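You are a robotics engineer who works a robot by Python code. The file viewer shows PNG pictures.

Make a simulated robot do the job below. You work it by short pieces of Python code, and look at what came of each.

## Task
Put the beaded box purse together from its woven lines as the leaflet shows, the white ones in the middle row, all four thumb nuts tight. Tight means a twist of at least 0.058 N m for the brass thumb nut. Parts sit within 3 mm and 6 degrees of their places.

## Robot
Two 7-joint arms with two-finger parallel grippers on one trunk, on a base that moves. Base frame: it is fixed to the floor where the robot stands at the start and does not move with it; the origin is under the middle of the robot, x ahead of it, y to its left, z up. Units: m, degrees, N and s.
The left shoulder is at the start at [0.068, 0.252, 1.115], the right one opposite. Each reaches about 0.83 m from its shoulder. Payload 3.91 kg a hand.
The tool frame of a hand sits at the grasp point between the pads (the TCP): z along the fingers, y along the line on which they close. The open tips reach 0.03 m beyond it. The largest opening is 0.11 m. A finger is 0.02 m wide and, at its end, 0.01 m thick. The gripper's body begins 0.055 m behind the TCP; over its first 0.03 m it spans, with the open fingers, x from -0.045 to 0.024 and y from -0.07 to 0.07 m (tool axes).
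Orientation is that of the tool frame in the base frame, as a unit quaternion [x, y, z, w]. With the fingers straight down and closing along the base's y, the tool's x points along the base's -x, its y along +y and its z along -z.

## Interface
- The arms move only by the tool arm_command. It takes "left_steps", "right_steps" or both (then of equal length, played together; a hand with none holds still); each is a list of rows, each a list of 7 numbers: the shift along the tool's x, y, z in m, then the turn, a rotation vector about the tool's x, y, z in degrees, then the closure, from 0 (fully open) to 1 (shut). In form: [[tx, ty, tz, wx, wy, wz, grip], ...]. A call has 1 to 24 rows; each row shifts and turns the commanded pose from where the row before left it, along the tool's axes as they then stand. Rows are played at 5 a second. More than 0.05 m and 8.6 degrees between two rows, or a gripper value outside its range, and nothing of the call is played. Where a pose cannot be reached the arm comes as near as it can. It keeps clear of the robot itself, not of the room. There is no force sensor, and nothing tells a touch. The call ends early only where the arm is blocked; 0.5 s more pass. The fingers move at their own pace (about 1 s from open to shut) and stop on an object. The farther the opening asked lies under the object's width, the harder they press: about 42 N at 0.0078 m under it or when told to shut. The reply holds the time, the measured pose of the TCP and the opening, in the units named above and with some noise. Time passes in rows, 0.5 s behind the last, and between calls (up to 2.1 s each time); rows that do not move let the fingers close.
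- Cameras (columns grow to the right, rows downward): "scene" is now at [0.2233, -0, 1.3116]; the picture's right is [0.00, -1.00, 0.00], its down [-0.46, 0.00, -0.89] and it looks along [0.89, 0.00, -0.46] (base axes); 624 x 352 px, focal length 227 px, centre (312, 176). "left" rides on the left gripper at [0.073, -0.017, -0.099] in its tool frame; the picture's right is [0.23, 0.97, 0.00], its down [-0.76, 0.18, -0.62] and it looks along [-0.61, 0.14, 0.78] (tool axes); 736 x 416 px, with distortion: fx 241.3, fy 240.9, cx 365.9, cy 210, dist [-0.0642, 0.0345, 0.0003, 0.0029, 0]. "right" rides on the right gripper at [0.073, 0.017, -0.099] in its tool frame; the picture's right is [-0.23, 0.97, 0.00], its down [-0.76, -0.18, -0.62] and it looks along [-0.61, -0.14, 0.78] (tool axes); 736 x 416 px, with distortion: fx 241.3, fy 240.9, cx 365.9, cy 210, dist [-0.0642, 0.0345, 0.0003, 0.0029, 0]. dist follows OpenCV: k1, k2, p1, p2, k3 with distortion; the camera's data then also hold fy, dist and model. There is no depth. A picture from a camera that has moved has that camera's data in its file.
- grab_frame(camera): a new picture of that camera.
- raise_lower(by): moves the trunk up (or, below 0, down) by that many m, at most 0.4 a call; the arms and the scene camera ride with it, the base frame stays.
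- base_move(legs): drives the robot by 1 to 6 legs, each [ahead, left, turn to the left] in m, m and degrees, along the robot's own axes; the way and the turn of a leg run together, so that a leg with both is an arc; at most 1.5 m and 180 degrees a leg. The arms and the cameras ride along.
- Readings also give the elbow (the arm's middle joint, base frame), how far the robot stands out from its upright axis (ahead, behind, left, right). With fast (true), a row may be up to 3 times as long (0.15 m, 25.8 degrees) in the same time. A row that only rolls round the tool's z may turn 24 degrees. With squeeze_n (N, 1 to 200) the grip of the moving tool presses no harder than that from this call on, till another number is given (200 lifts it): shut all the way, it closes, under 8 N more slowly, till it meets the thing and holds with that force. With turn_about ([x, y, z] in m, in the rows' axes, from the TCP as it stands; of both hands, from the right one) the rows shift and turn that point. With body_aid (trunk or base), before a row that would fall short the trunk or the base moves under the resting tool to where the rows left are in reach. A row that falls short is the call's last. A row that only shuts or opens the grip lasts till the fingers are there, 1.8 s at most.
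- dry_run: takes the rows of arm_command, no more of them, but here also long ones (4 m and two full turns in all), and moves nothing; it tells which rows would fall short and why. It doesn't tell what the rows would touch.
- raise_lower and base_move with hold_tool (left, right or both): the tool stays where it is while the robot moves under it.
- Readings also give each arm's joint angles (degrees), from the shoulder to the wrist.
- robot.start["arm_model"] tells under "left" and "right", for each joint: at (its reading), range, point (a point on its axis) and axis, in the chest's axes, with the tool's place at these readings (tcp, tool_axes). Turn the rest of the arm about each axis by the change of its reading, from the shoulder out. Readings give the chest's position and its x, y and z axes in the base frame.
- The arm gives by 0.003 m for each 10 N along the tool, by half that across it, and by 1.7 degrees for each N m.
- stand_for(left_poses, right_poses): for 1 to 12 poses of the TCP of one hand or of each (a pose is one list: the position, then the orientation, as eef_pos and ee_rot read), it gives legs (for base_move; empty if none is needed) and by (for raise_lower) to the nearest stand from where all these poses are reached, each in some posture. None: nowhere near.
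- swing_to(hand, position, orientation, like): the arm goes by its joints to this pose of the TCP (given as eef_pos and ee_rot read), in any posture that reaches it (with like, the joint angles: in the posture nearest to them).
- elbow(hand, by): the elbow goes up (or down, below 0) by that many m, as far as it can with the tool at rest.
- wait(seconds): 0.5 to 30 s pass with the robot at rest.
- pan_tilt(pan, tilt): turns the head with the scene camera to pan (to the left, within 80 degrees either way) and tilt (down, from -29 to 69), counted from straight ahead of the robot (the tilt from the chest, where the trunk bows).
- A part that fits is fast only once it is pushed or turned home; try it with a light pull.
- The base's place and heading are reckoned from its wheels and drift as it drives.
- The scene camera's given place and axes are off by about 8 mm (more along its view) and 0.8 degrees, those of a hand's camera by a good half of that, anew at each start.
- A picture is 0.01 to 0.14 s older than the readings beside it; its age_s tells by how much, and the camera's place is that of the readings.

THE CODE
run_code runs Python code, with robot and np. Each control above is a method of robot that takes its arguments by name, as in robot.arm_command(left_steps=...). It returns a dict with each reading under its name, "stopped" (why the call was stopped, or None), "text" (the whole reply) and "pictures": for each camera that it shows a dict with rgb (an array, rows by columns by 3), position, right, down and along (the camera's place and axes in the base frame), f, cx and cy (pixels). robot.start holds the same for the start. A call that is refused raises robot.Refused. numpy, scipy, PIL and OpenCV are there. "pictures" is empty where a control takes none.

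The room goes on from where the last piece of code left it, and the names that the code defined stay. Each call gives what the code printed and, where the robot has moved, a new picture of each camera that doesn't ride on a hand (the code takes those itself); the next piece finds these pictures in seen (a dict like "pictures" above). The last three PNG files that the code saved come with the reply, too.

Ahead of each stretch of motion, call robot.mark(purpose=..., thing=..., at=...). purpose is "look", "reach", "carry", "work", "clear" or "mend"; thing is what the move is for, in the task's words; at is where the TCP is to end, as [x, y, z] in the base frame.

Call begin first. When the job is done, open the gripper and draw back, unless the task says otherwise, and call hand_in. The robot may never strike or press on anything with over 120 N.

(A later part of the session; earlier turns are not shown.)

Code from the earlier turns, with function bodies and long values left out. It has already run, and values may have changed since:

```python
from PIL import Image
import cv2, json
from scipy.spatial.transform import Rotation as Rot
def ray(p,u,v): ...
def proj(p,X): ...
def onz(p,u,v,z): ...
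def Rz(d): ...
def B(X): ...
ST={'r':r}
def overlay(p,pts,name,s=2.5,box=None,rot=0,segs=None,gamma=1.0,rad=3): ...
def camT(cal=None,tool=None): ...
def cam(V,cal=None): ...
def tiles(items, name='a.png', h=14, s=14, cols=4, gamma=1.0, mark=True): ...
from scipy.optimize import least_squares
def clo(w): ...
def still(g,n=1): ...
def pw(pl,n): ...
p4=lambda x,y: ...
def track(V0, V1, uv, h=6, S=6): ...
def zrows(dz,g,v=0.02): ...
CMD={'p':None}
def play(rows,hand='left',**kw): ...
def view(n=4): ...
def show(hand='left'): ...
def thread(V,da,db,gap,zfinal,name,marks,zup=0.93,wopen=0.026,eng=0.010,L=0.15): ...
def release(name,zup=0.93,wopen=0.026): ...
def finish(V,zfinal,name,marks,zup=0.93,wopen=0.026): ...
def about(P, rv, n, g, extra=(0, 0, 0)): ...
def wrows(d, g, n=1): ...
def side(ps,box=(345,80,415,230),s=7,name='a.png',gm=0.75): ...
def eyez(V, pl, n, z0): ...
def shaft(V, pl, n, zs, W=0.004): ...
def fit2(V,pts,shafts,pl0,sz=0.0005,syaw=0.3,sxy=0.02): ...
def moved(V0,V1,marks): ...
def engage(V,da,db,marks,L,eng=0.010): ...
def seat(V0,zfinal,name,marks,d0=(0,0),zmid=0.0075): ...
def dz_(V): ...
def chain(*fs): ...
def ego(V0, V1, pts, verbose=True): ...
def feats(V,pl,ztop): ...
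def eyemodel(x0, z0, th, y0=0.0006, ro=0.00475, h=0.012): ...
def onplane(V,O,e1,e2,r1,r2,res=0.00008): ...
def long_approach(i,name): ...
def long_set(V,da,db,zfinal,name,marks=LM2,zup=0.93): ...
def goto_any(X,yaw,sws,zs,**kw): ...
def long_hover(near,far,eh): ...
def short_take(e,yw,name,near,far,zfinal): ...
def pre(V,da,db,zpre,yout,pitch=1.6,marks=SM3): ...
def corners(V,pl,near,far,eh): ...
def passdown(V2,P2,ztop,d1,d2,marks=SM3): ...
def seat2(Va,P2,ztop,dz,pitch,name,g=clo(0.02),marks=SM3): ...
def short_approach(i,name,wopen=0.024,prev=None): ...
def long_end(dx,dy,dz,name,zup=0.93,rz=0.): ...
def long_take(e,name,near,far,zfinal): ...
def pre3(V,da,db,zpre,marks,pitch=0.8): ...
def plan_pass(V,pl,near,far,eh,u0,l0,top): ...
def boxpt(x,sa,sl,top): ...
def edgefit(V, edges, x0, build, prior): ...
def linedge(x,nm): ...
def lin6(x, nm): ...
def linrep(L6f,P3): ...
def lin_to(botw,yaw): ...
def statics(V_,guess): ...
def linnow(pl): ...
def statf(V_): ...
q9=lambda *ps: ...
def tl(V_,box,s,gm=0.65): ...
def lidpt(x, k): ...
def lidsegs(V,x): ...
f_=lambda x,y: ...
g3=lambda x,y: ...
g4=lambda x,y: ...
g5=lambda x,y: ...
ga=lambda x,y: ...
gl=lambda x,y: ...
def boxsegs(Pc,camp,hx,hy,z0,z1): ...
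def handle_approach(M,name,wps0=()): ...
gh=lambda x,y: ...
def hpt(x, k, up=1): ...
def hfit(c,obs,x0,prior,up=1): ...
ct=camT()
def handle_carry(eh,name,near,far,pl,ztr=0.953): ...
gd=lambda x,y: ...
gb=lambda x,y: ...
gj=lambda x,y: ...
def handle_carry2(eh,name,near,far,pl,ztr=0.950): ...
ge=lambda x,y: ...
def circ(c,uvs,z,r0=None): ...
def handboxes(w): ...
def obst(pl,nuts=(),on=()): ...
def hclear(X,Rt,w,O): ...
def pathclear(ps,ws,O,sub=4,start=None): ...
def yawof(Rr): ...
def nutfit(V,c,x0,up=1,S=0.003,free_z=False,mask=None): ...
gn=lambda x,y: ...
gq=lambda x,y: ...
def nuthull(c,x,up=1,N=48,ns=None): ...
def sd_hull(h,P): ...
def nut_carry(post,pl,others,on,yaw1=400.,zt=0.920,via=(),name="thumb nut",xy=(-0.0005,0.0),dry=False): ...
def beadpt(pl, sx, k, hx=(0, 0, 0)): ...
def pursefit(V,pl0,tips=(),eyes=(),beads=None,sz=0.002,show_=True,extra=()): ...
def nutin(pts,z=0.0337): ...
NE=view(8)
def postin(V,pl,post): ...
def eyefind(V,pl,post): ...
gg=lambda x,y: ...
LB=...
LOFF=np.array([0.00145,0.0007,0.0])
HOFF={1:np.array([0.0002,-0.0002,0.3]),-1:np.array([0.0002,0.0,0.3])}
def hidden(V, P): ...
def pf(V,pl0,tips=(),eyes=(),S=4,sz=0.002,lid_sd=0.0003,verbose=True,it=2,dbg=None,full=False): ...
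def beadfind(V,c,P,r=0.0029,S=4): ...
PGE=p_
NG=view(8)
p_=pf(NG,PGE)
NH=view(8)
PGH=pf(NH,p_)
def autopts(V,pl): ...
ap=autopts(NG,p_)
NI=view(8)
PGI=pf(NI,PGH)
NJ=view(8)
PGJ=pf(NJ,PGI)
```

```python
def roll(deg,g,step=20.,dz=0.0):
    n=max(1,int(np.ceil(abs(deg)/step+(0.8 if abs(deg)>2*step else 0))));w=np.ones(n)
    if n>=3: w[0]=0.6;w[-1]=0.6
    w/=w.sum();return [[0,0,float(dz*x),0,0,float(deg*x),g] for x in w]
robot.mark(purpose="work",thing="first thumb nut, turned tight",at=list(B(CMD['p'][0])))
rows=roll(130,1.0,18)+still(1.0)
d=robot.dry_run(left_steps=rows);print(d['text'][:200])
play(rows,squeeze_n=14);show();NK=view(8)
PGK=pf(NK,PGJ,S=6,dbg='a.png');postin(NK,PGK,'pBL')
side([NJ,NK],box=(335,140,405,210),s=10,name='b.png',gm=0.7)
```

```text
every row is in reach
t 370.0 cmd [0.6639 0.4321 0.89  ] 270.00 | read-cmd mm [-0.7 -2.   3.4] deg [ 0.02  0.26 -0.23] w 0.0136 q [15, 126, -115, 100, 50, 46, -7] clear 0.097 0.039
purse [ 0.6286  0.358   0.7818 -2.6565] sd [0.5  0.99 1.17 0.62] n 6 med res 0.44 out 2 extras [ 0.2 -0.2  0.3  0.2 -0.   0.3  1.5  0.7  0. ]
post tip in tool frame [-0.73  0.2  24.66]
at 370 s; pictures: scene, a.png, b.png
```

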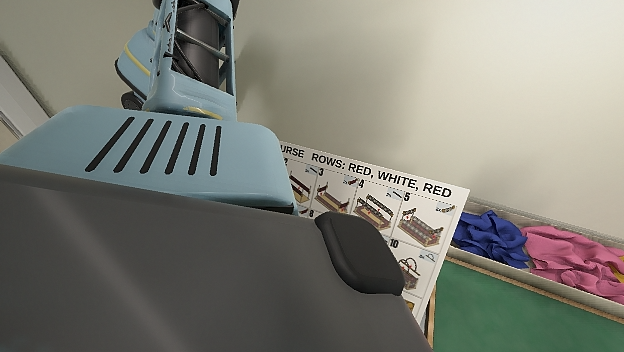

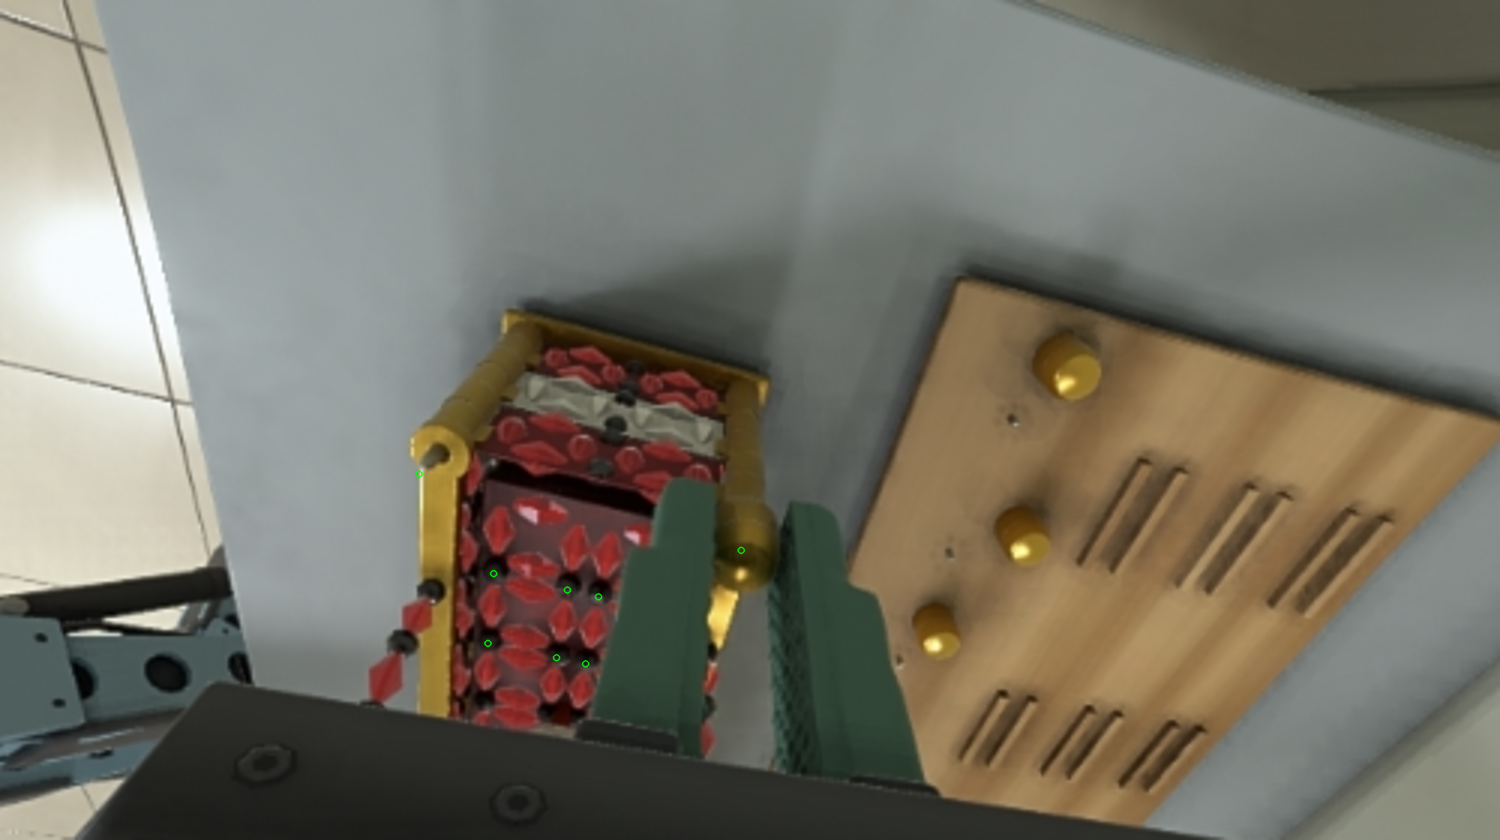

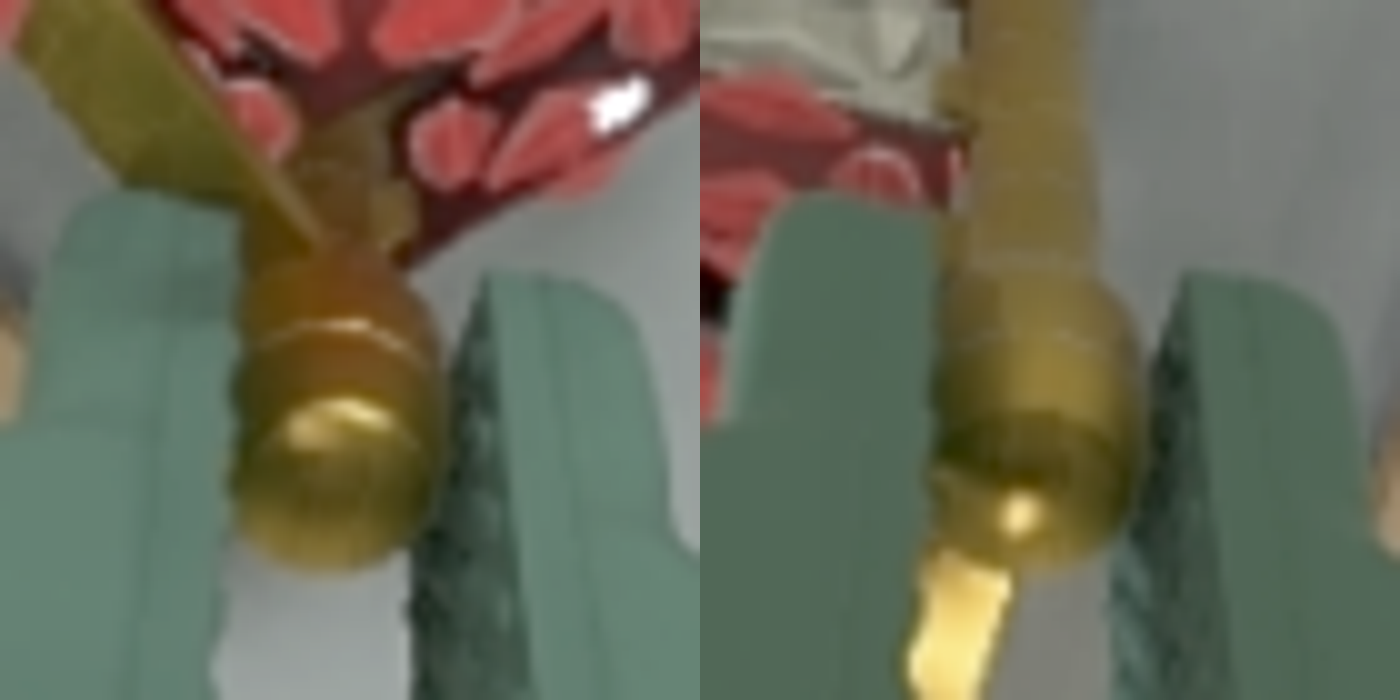

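```python
gk=lambda x,y:(120+x/3-0.5,y/3-0.5)
tiles([(NK,gk(421,468),'pFL'),(NK,gk(506,311),'cFL'),(NK,gk(769,378),'cBL'),(NK,(368,178),'nut')],'a.png',h=19,s=10,cols=4,gamma=0.8)
```

```text
at 370 s; pictures: a.png
```

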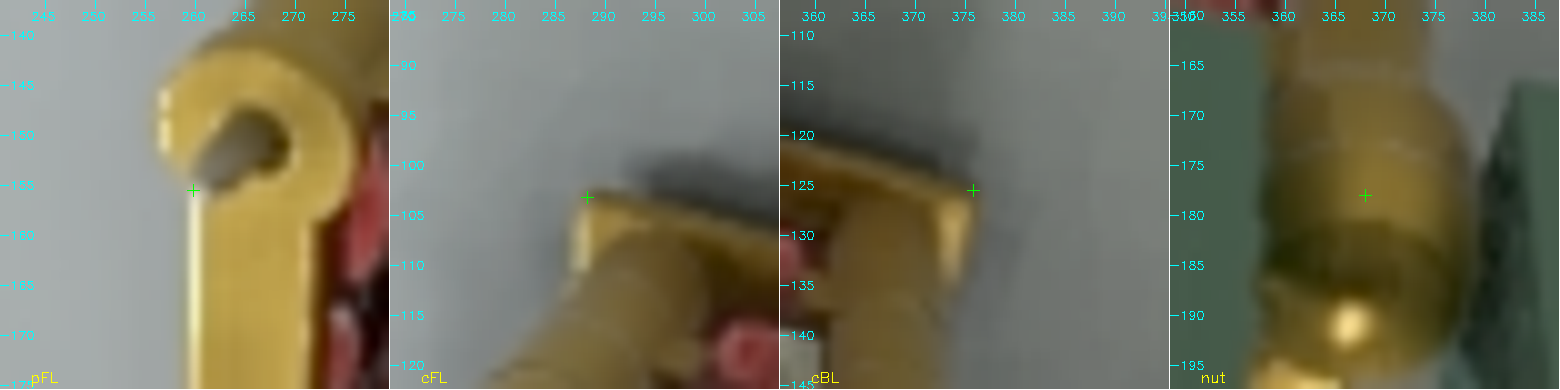

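```python
PGK=pf(NK,PGK,tips=[('pFL',(260.3,155.2)),('cFL',(287.8,103.8)),('cBL',(375.8,126.7))],eyes=[('pFL',(266.3,150.7))],S=3,sz=0.004);postin(NK,PGK,'pBL')
print(ST['r']['text'][:1500])
```

```text
purse [ 0.6288  0.3583  0.7802 -2.6171] sd [0.41 0.56 1.09 0.32] n 6 med res 1.03 out 1 extras [ 0.2 -0.2  0.3  0.7  0.1  0.3  1.3 -0.9  0.1]
post tip in tool frame [-0.36  0.28 26.34]
time: 370.0
left_eef_pos: [0.7862, 0.0822, 0.8934]
left_ee_rot: [0.854, 0.521, -0.001, -0.002]
left_width: 0.0136
left_joint angles: [14.8, 125.9, -115.1, 100.2, 50.5, 45.6, -6.7]
left_elbow: [0.6825, -0.1266, 1.2879]
right_eef_pos: [0.0246, -0.5587, 1.1177]
right_ee_rot: [0.081, 0.997, 0.0, 0.002]
right_width: 0.1098
right_joint angles: [132.2, 44.9, -68.4, 119.1, -65.1, 111.4, -168.3]
right_elbow: [-0.2585, -0.5418, 1.1841]
left joints allow a turn about the tool's z of: [240.0, -190.0]
trunk travel left (down, up): [-0.378, 0.136]
robot x, y, heading: [0.1391, -0.14, -78.5]
stands out: [0.456, 0.299, 0.739, 0.54]
chest position: [0.1466, -0.1916, 1.1227]
chest axes: [[0.1771, -0.8585, -0.4812], [0.9794, 0.2018, 0.0004], [0.0967, -0.4714, 0.8766]]
head pan, tilt: [75.1, 40.0]
at 370 s; pictures: none, as the robot has not moved
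```

```python
rows=roll(120,1.0,18,dz=-0.001)+still(1.0)
d=robot.dry_run(left_steps=rows);print(d['text'][:200])
play(rows,squeeze_n=14);show();NL=view(10)
PGL=pf(NL,PGK,S=5,dbg='a.png');postin(NL,PGL,'pBL')
```

```text
every row is in reach
t 371.9 cmd [0.6639 0.4321 0.891 ] 150.00 | read-cmd mm [-0.8 -2.2  1.2] deg [ 0.35  0.22 -0.49] w 0.0136 q [42, 135, -118, 100, 12, 34, -99] clear 0.096 0.076
purse [ 0.6279  0.3579  0.7819 -2.021 ] sd [0.47 0.27 0.2  0.17] n 20 med res 0.78 out 6 extras [ 0.6 -0.1  1.   0.2  0.3  0.4  0.1  0.3 -0.5]
post tip in tool frame [-0.93  1.04 25.6 ]
at 372 s; pictures: scene, a.png
```

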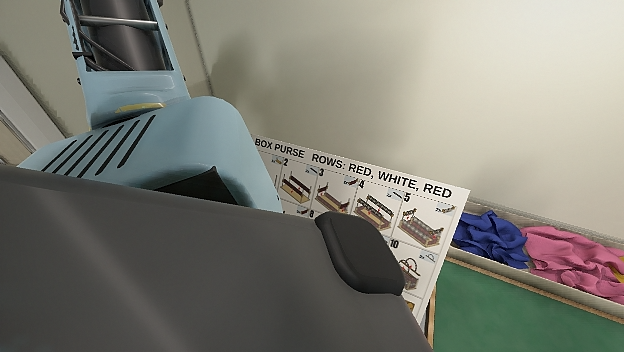

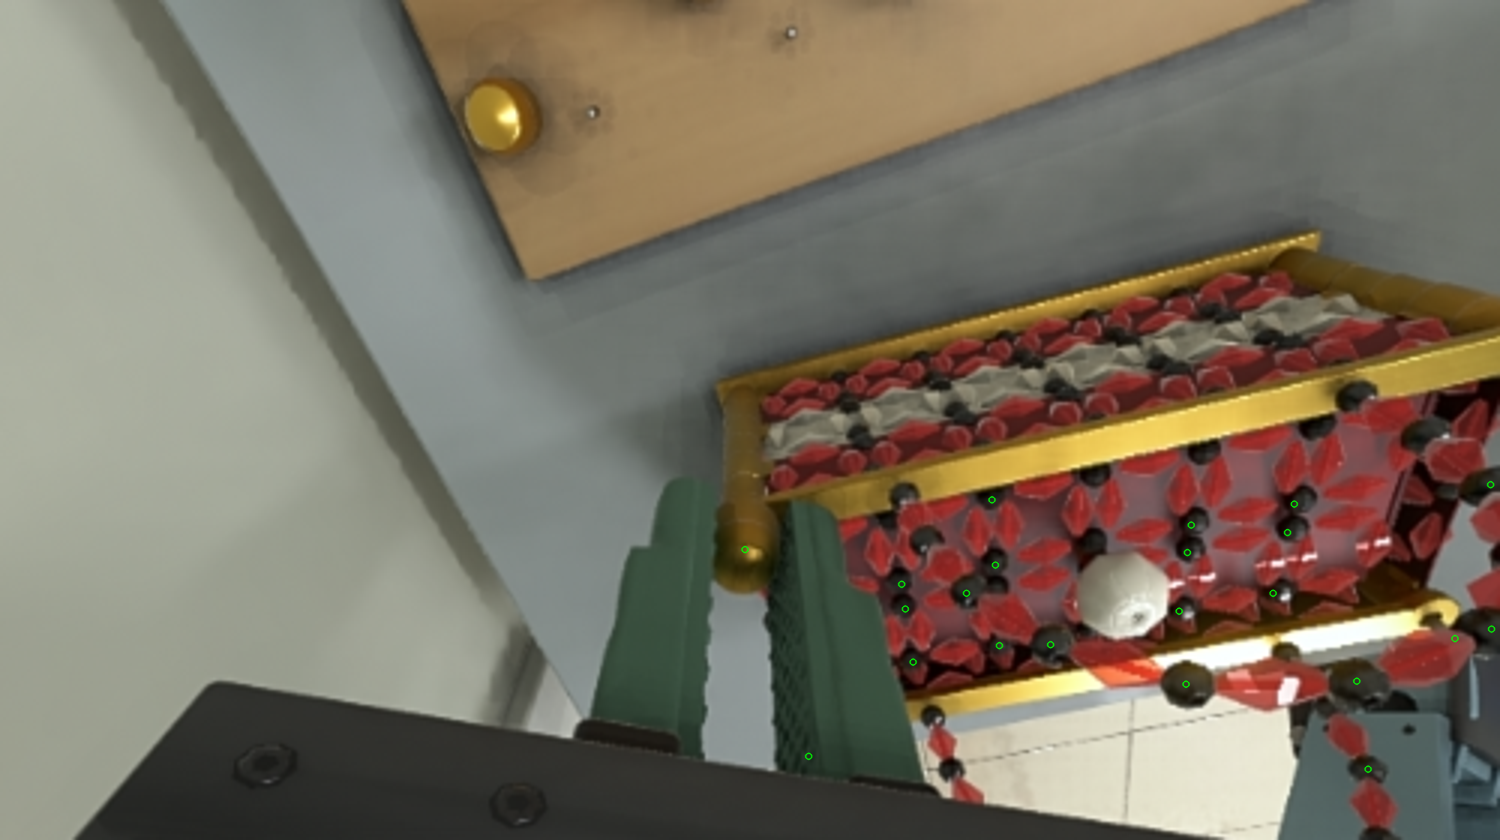

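```python
GO=clo(0.021)
play([[0,0,0,0,0,0,GO]]);show();NM=view(10)
def dense(V0,V1,pl,verbose=True):
    # motion of the hand between two nearly equal views, from many corners on the purse and the table
    c=cam(V0);g0=cv2.cvtColor(V0['rgb'],cv2.COLOR_RGB2GRAY);g1=cv2.cvtColor(V1['rgb'],cv2.COLOR_RGB2GRAY)
    m=np.zeros_like(g0);vv,uu=np.mgrid[:416,:736];m[(vv<215+(uu-190)*0.13)&(vv>8)&(uu>8)&(uu<728)&~((uu>295)&(uu<450)&(vv>148))]=255
    p0=cv2.goodFeaturesToTrack(g0,300,0.01,5,mask=m);p1,st,er=cv2.calcOpticalFlowPyrLK(g0,g1,p0,None,winSize=(11,11),maxLevel=1,criteria=(3,50,0.001))
    p0=p0[st[:,0]==1,0];p1=p1[st[:,0]==1,0];P=[];U=[];kind=[];Rp=Rz(pl[3])
    for a,b in zip(p0,p1):
        o,d=ray(c,*a)
        if d[2]>-0.2: continue
        ol,dl=Rp.T@(o-pl[:3]),Rp.T@d;lo,hi=(np.array([-0.034,-0.077,0])-ol)/dl,(np.array([0.034,0.077,0.072])-ol)/dl
        t0,t1=np.minimum(lo,hi).max(),np.maximum(lo,hi).min()
        near=min(np.linalg.norm(np.cross(beadpt(pl,sx,k)*(1-f_)+beadpt(pl,sx,k+1)*f_-o,d))/np.linalg.norm(d) for sx in (1,-1) for k in range(10) for f_ in (0,.33,.66))
        if near<0.006 or np.linalg.norm(np.cross(pw(pl,[0,0,0.087])-o,d))/np.linalg.norm(d)<0.012: continue
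        if t0<t1: P.append(o+d*t0);kind.append(1)
        else:
            X=onz(c,*a,0.783+pl[2]-0.7832)
            if not(0.51<X[0]<0.97 and 0.2<X[1]<0.53): continue
            P.append(X);kind.append(0)
        U.append(b)
    P=np.array(P);U=np.array(U);kind=np.array(kind);X1,R1=V1['tool'];out=[]
    for nm,sel in (('all',kind>=0),('purse',kind==1)):
        f=lambda x:np.r_[(proj(camT(None,(X1+x[:3]*1e-3,Rot.from_rotvec(x[3:],degrees=True).as_matrix()@R1)),P[sel])-U[sel]).ravel()/0.08,x[3:5]/0.3]
        s=least_squares(f,np.zeros(6),loss='cauchy');sd=np.sqrt(np.diag(np.linalg.inv(s.jac.T@s.jac)));out.append(s.x)
        if verbose: print(nm,'hand moved mm',s.x[:3].round(2),'deg',s.x[3:].round(3),'sd yaw %.3f'%sd[5],'n',int(sel.sum()),'med px %.2f'%(np.median(np.abs(s.fun))*0.08))
    return out[0]
dense(NL,NM,PGL)
side([NL,NM],box=(335,140,405,210),s=10,name='b.png',gm=0.7)
```

```text
t 372.4 cmd [0.6639 0.4321 0.891 ] 150.00 | read-cmd mm [-0.7 -3.5  1.5] deg [-0.24 -0.22 -0.39] w 0.0207 q [42, 135, -118, 100, 12, 34, -99] clear 0.096 0.077
all hand moved mm [ 1.3  -0.92 -0.9 ] deg [-0.51   0.112  0.115] sd yaw 0.013 n 165 med px 0.09
purse hand moved mm [ 1.36 -0.91 -0.93] deg [-0.522  0.149  0.104] sd yaw 0.018 n 145 med px 0.08
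at 372 s; pictures: scene, b.png
```

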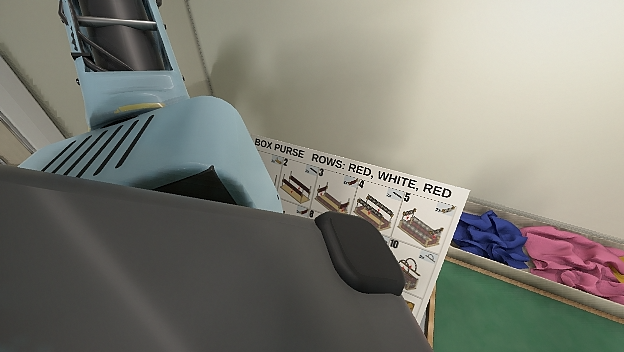

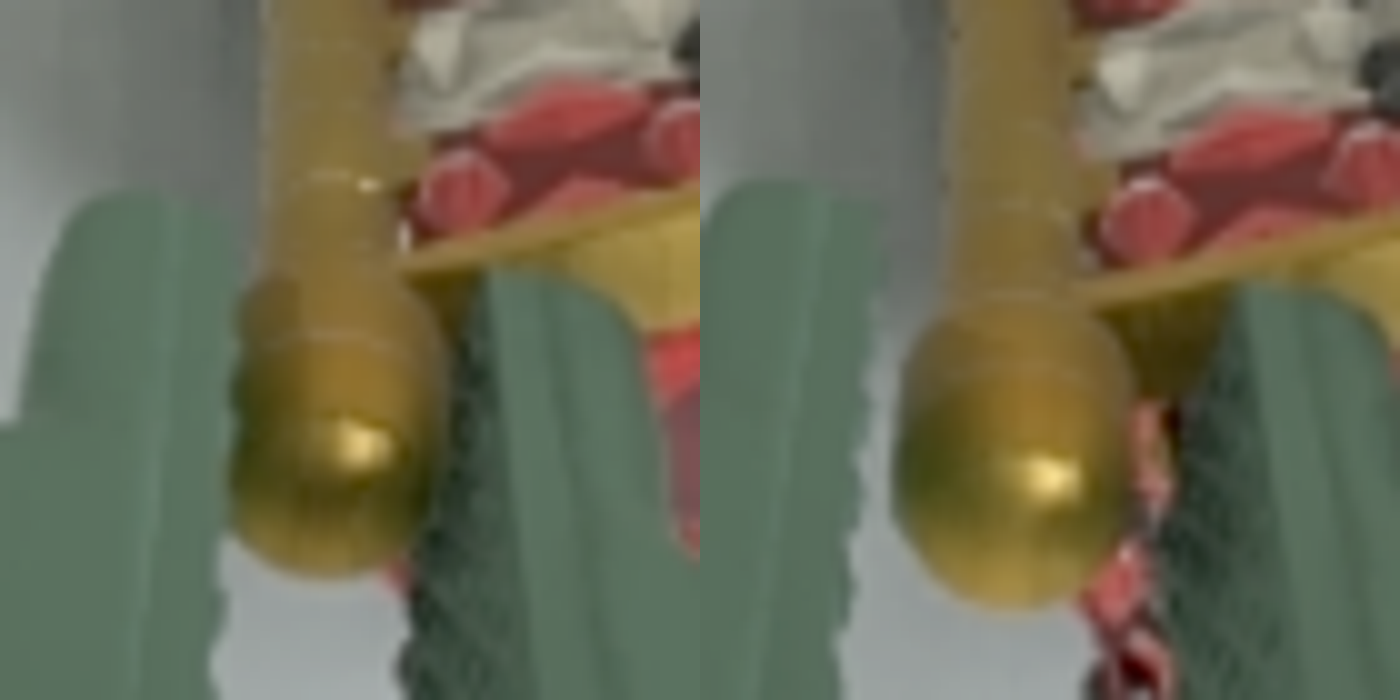

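```python
def avg(n):
    fr=[robot.grab_frame(camera='left')['pictures']['left']['rgb'].astype(np.float32) for _ in range(n)]
    print('noise',np.std(fr,0).mean().round(2));return np.mean(fr,0)
FM=avg(40)
def hp(F,box,s=14,gain=8,sg=2.0):
    g=F.mean(2);h=g-cv2.GaussianBlur(g,(0,0),sg);h=h[box[1]:box[3],box[0]:box[2]]
    return cv2.resize(np.clip(128+gain*h,0,255).astype(np.uint8),None,fx=s,fy=s,interpolation=cv2.INTER_CUBIC)
bx=(348,160,388,206)
Image.fromarray(np.hstack([hp(FM,bx),hp(NL['rgb'].astype(np.float32),bx),hp(NJ['rgb'].astype(np.float32),bx)])).save('a.png')
```

```text
noise 5.52
at 372 s; pictures: a.png
```

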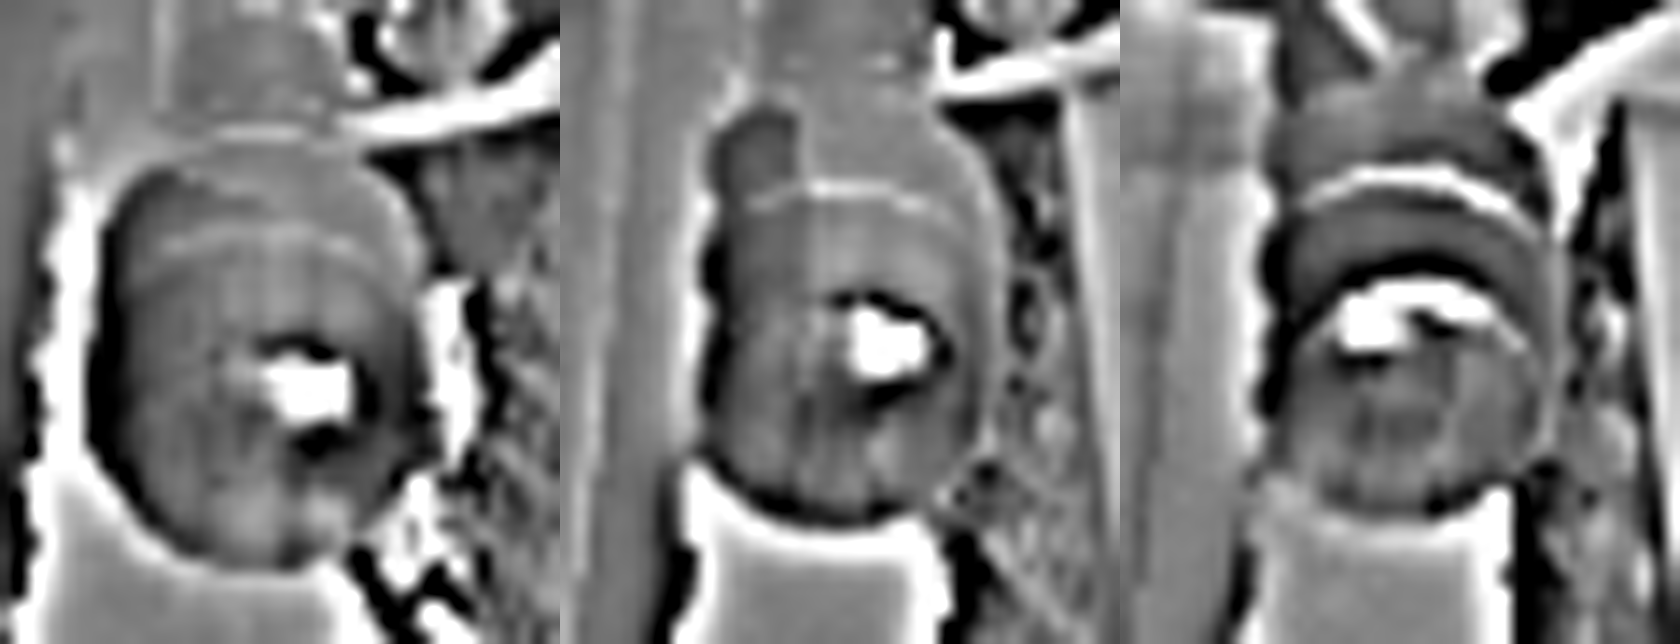

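```python
NM['F']=FM
rows=[[0,0,-0.0012,0,0,-12,GO]]+roll(-238,GO,23.5)+still(GO)
d=robot.dry_run(left_steps=rows);print(d['text'][:200])
play(rows,squeeze_n=14);show();NN=view(10)
PGN=pf(NN,PGI,S=5);postin(NN,PGN,'pBL')
print(nutfit(NN,ct,np.array([0,0,0.0337]),up=-1,S=0.0025),nutfit(NM,ct,np.array([0,0,0.0320]),up=-1,S=0.0025))
ego(NI,NN,autopts(NI,PGI))
side([NI,NN],box=(335,140,405,210),s=10,name='b.png',gm=0.7)
```

```text
every row is in reach
t 375.2 cmd [0.6639 0.4321 0.8922] 40.00 | read-cmd mm [-1.1 -2.5  0.8] deg [ 0.06 -0.1  -0.14] w 0.0207 q [-9, 121, -108, 100, 68, 58, 113] clear 0.096 0.077
purse [ 0.628   0.3599  0.7827 -2.8076] sd [0.27 0.21 0.24 0.21] n 15 med res 0.68 out 0 extras [ 0.1  0.   0.2  0.3  0.1  0.6  1.5  0.4 -0. ]
post tip in tool frame [-0.53  0.95 26.03]
(array([-0.0012,  0.0014,  0.0337]), np.float64(0.5195671916007996)) (array([-0.0027, -0.    ,  0.032 ]), np.float64(0.41063356399536133))
hand - cmd change: mm [ 0.02 -0.82 -0.71] deg [ 0.2  -0.04  0.01] n 19 rms px 0.21
at 375 s; pictures: scene, b.png
```

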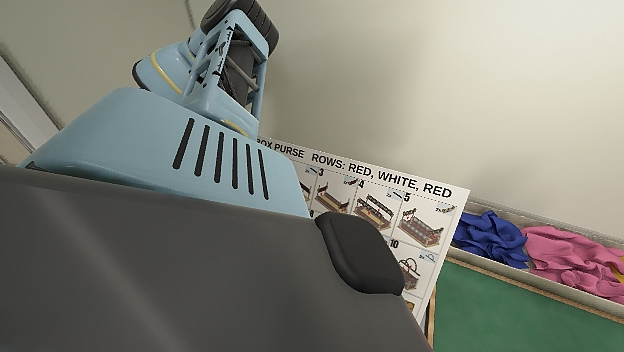

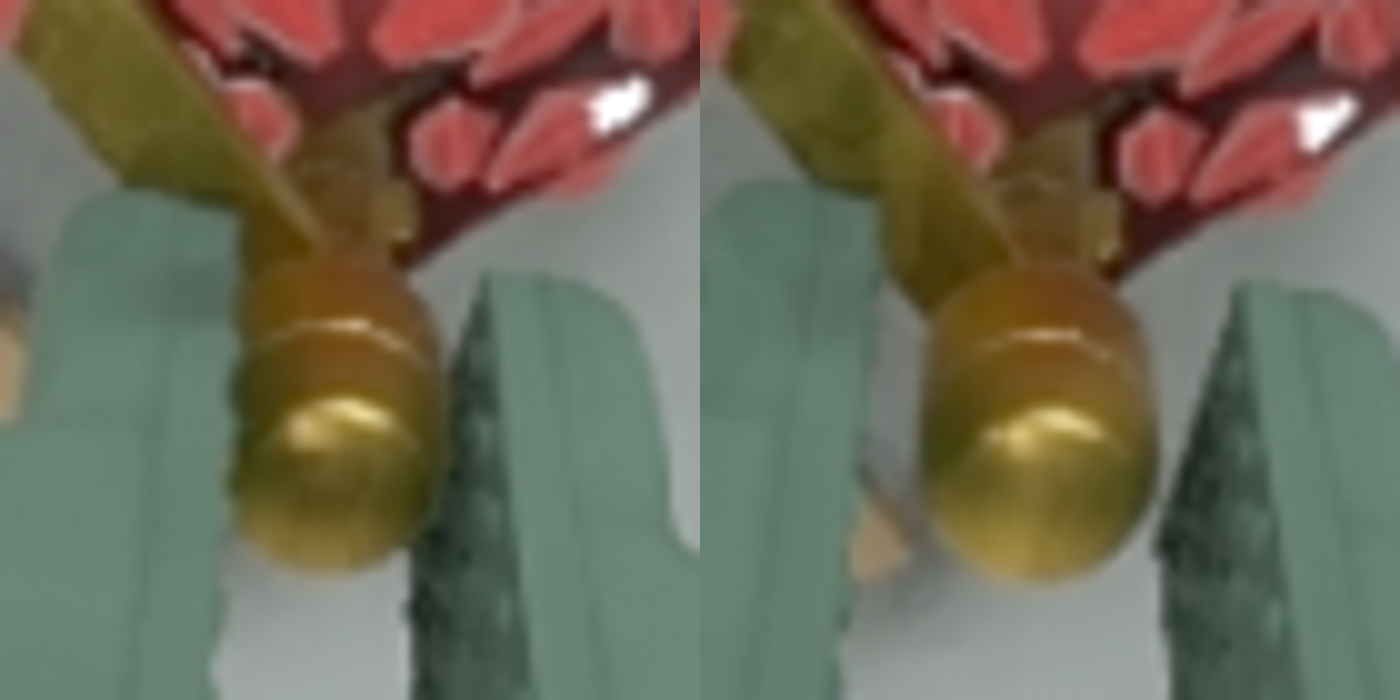

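```python
def nutdrop(V0,V1,pl,post,marks=((369,172.5),(369,180.5),(367.5,195)),refs=((366,158),(373.5,160.5),(360.5,150.5),(380,153.5),(369,154))):
    x=ego(V0,V1,autopts(V0,pl),verbose=False);X1,R1=V1['tool'];c0=cam(V0)
    c1=camT(None,(X1+x[:3]*1e-3,Rot.from_rotvec(x[3:],degrees=True).as_matrix()@R1));P=pw(pl,post)
    for nm,lst,z in (('nut',marks,P[2]+0.002),('near purse',refs,P[2]-0.016)):
        out=[]
        for uv in lst:
            Q=onz(c0,*uv,z);g_=proj(c1,Q)[0];u1,s_=track(V0,V1,uv,h=4,S=4);dv=(proj(c1,Q-[0,0,0.001])[0]-g_)[1]
            out.append((round(float(u1[0]-g_[0]),2),round(float((u1[1]-g_[1])/dv),2),round(float(s_),2)))
        print(nm,'(du px, drop mm, score)',out)
nutdrop(NI,NN,PGI,'pBL')
FN=avg(40);NN['F']=FN
Image.fromarray(np.hstack([hp(NI['rgb'].astype(np.float32),bx),hp(FN,bx),hp(FM,bx)])).save('a.png')
```

```text
nut (du px, drop mm, score) [(-1.18, 0.34, 0.89), (0.09, 0.28, 0.98), (2.26, 0.74, 0.95)]
near purse (du px, drop mm, score) [(-0.06, -0.25, 0.93), (0.07, -0.27, 0.96), (-0.07, 0.16, 0.98), (-0.08, -0.06, 0.98), (-0.19, -0.24, 0.9)]
noise 6.16
at 375 s; pictures: a.png
```

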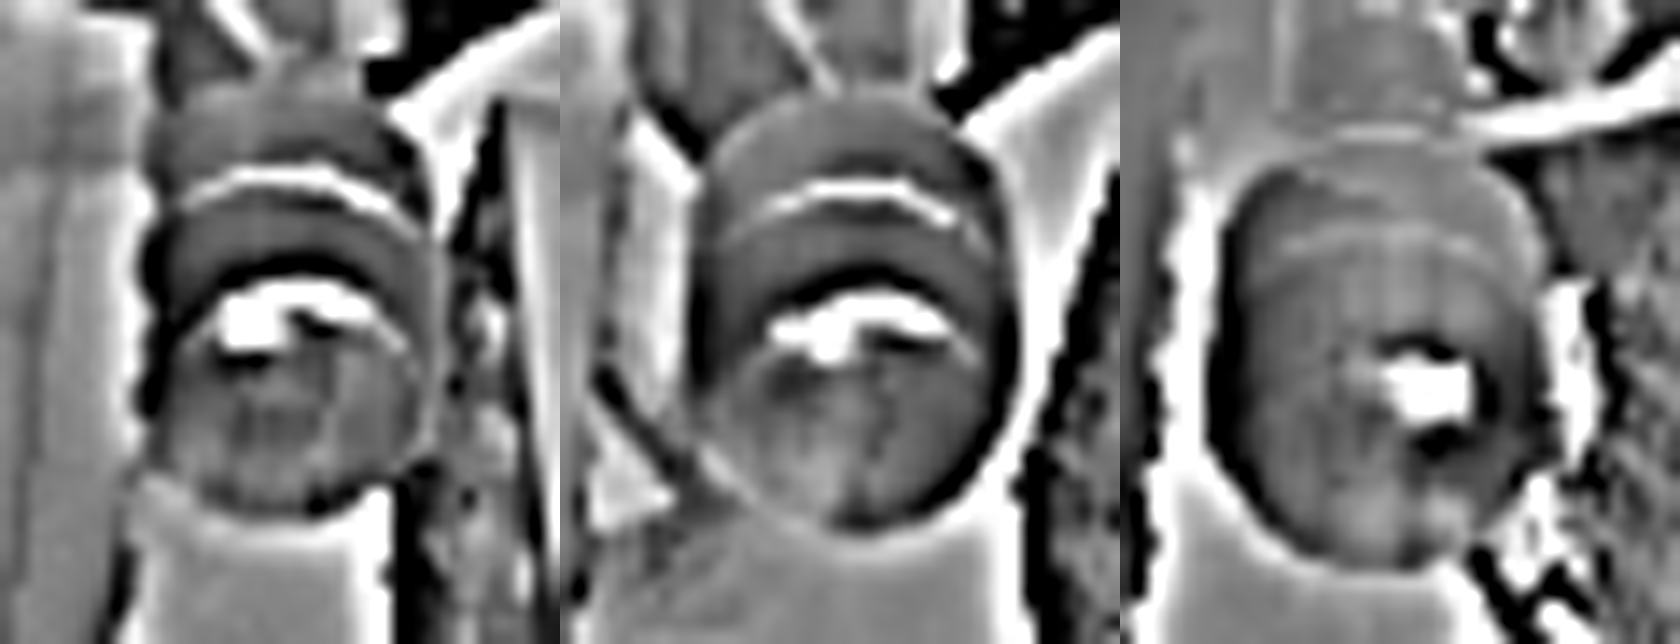

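```python
def rollw(deg,g,step=20.,d=(0,0,0)):
    # roll about the tool's z with a small shift d (table frame) spread over it
    n=max(1,int(np.ceil(abs(deg)/step+(0.8 if abs(deg)>2*step else 0))));w=np.ones(n)
    if n>=3: w[0]=0.6;w[-1]=0.6
    w/=w.sum();Rt=CMD['p'][1];rows=[]
    for x in w:
        rows.append([float(v) for v in Rt.T@np.array(d)*x]+[0,0,float(deg*x),g]);Rt=Rt@Rot.from_rotvec([0,0,deg*x],degrees=True).as_matrix()
    return rows
play([[0,0,0,0,0,0,1.0]],squeeze_n=14);show()
rows=rollw(250,1.0,20,(-0.0011,0.0013,-0.0002))+still(1.0)
play(rows,squeeze_n=14);show();NO=view(10)
play([[0,0,0,0,0,0,GO]]);show();NP=view(10);NP['F']=avg(40)
PGO=pf(NO,PGL,S=4);postin(NO,PGO,'pBL')
dense(NO,NP,PGO)
nutdrop(NM,NP,PGL,'pBL',marks=((366,176),(370,187.5),(366,199)),refs=((366,160),(376,165),(380,161),(378,148),(372,170)))
Image.fromarray(np.hstack([hp(NM['F'],bx),hp(NP['F'],bx)])).save('a.png')
side([NM,NP],box=(335,140,405,210),s=10,name='b.png',gm=0.7)
```

```text
t 376.2 cmd [0.6639 0.4321 0.8922] 40.00 | read-cmd mm [-1.4 -2.2  0.8] deg [ 0.06 -0.1  -0.14] w 0.0146 q [-9, 121, -108, 100, 68, 58, 113] clear 0.096 0.077
t 380.0 cmd [0.6628 0.4334 0.892 ] 150.00 | read-cmd mm [-1.  -3.2  0.8] deg [ 0.12  0.11 -0.39] w 0.0146 q [41, 134, -118, 100, 14, 34, -100] clear 0.095 0.075
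t 381.6 cmd [0.6628 0.4334 0.892 ] 150.00 | read-cmd mm [-1.2 -3.   2.6] deg [ 0.12  0.11 -0.39] w 0.0215 q [41, 134, -118, 100, 14, 34, -100] clear 0.094 0.074
noise 5.45
purse [ 0.6271  0.359   0.7824 -1.1952] sd [0.44 0.29 0.19 0.19] n 19 med res 0.90 out 7 extras [ 0.4 -0.3  0.6  0.3  0.7  0.6  0.2  0.4 -0.4]
post tip in tool frame [-1.73  1.14 26.13]
all hand moved mm [-0.19  0.21  0.99] deg [ 0.081 -0.079  0.012] sd yaw 0.009 n 167 med px 0.07
purse hand moved mm [-0.17  0.15  1.14] deg [ 0.145 -0.106 -0.005] sd yaw 0.015 n 147 med px 0.06
nut (du px, drop mm, score) [(-0.96, -0.07, 0.9), (-0.05, -0.21, 0.99), (-1.43, 0.16, 0.99)]
near purse (du px, drop mm, score) [(-0.27, -0.6, 0.7), (-0.03, -0.16, 0.94), (-0.23, -0.61, 0.92), (-0.12, -0.88, 0.94), (-0.09, -0.26, 0.94)]
at 382 s; pictures: scene, a.png, b.png
```

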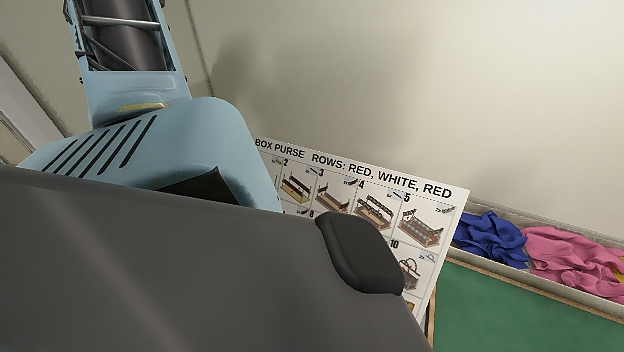

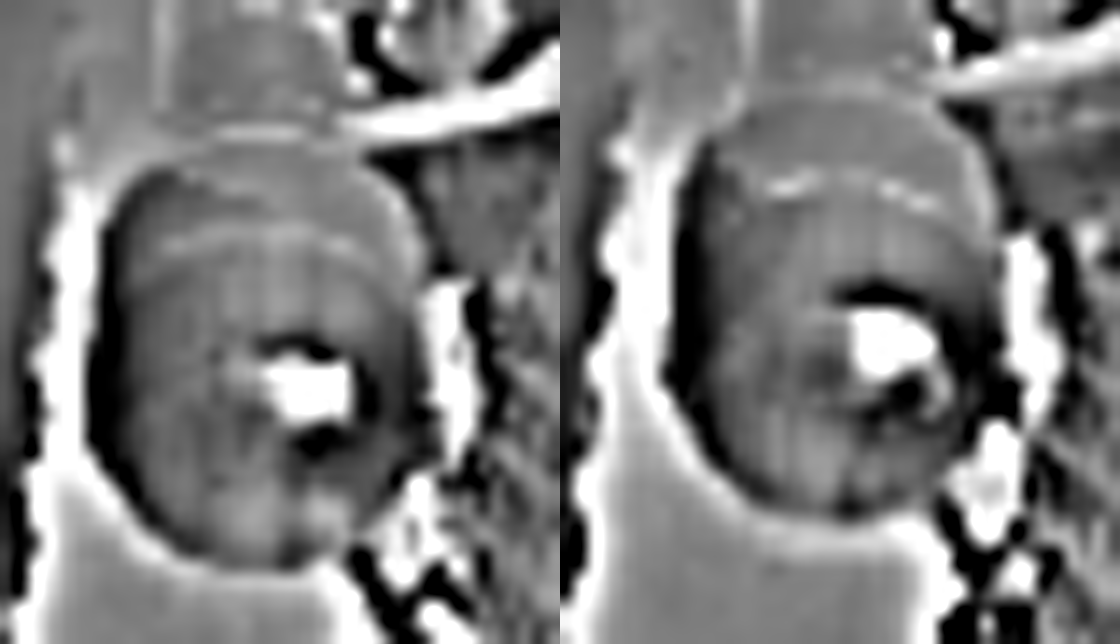

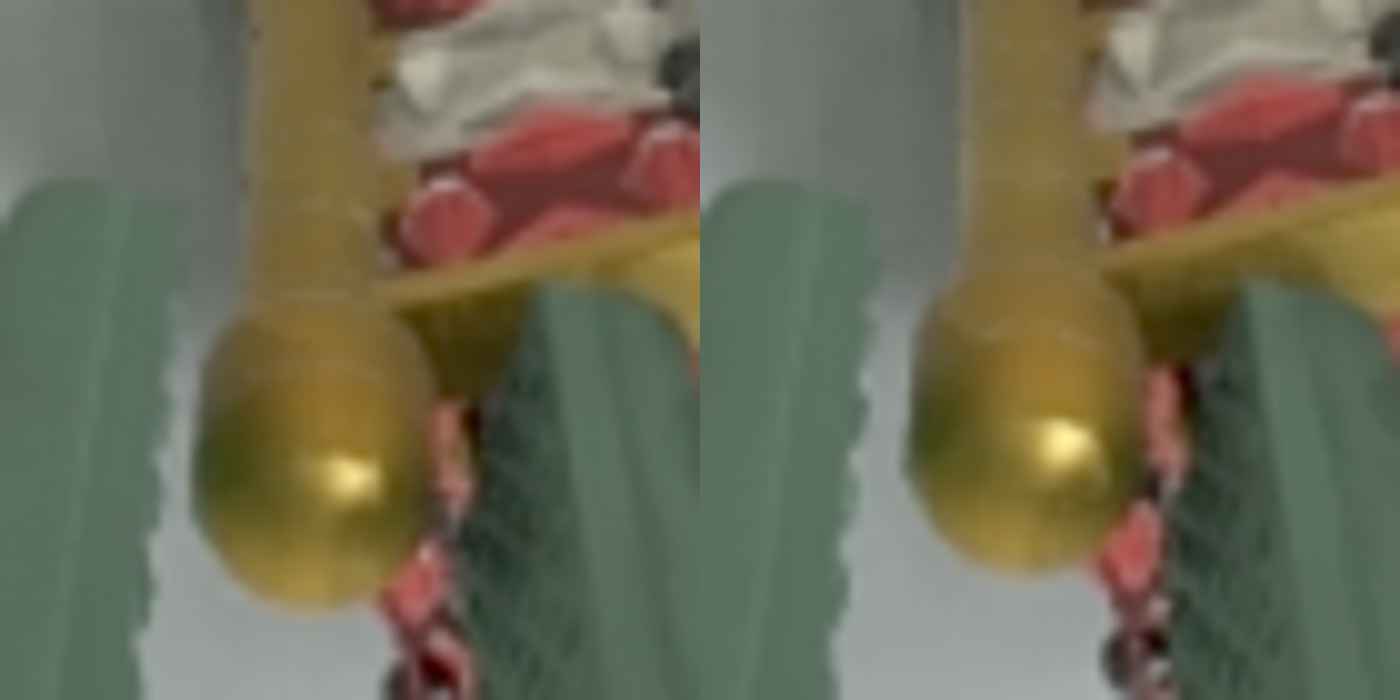

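```python
def pursemove(V0,V1,pl):
    # hand motion from the table's features, then the purse's own planar motion
    c=cam(V0);g0=cv2.cvtColor(V0['rgb'],cv2.COLOR_RGB2GRAY);g1=cv2.cvtColor(V1['rgb'],cv2.COLOR_RGB2GRAY)
    m=np.zeros_like(g0);vv,uu=np.mgrid[:416,:736];m[(vv<215+(uu-190)*0.13)&(vv>8)&(uu>8)&(uu<728)&~((uu>295)&(uu<450)&(vv>148))]=255
    p0=cv2.goodFeaturesToTrack(g0,400,0.004,5,mask=m);p1,st,er=cv2.calcOpticalFlowPyrLK(g0,g1,p0,None,winSize=(11,11),maxLevel=2,criteria=(3,50,0.001))
    im=cv2.resize(V0['rgb'],None,fx=2,fy=2)
    for a,b in zip(p0[st[:,0]==1,0],p1[st[:,0]==1,0]): cv2.arrowedLine(im,tuple((a*2).astype(int)),tuple((a*2+(b-a)*8).astype(int)),(0,255,0),1,tipLength=0.2)
    Image.fromarray(im[:600]).save('a.png')
pursemove(NM,NP,PGL)
print(NM['tool'][0],NP['tool'][0])
for Vx in (NM,NP):
    c=cam(Vx);print(onz(c,*track(NM,Vx,(317,37.2),h=5,S=6)[0],0.7885).round(4),onz(c,*track(NM,Vx,(383.3,10.5),h=5,S=6)[0],0.7885).round(4),onz(c,*track(NM,Vx,(297,92),h=5,S=6)[0],0.785).round(4),'| plate',onz(c,*track(NM,Vx,(358.5,129),h=5,S=6)[0],0.7832).round(4),onz(c,*track(NM,Vx,(559,79),h=5,S=6)[0],0.7832).round(4))
```

```text
[0.6639 0.4321 0.891 ] [0.6628 0.4334 0.892 ]
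[0.7419 0.4448 0.7885] [0.7423 0.397  0.7885] [0.7133 0.4753 0.785 ] | plate [0.6693 0.4379 0.7832] [0.6621 0.2758 0.7832]
[0.7425 0.4429 0.7885] [0.7429 0.3954 0.7885] [0.7142 0.4733 0.785 ] | plate [0.6695 0.4378 0.7832] [0.6644 0.2756 0.7832]
at 382 s; pictures: a.png
```

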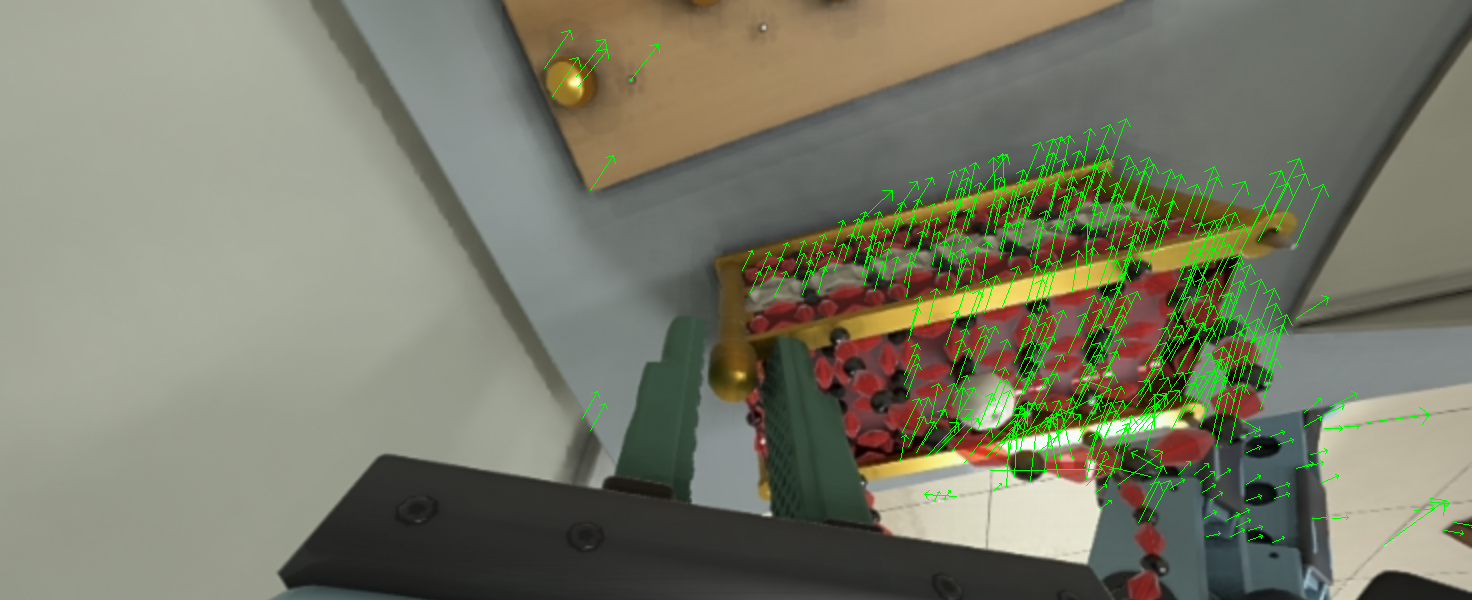

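```python
def stroke(deg,post,pl,sq=14,d=(0,0,0),back=None,ref=None):
    back=back or deg
    rows=roll(-back,GO,23.5)+still(GO)
    dr=robot.dry_run(left_steps=rows)
    if 'every row is in reach' not in dr['text']: print(dr['text']);raise RuntimeError('reach')
    play(rows,squeeze_n=sq);Va=view(6)
    pa=pf(Va,pl,S=5,verbose=False);pt=postin(Va,pa,post)
    x,s_=nutfit(Va,ct,np.array([pt[0],pt[1],pt[2]+0.0072]),up=-1,S=0.002);print('nut',(x*1e3).round(1),round(s_,2))
    return Va,pa,pt,x
Va,pa,pt,x=stroke(290,'pBL',PGO);show()
overlay(Va,[proj(ct,pt)[0]],'a.png',box=(260,20,480,230),s=5,segs=[np.vstack([nuthull(ct,x,-1),nuthull(ct,x,-1)[:1]])])
```

```text
post tip in tool frame [-0.61  0.09 24.82]
nut [-1.3  0.1 32. ] 0.52
t 385.0 cmd [0.6628 0.4334 0.892 ] 80.00 | read-cmd mm [-0.8 -2.5 -0.4] deg [ 0.23  0.12 -0.02] w 0.0215 q [-14, 120, -106, 100, 71, 61, 152] clear 0.095 0.082
at 385 s; pictures: scene, a.png
```

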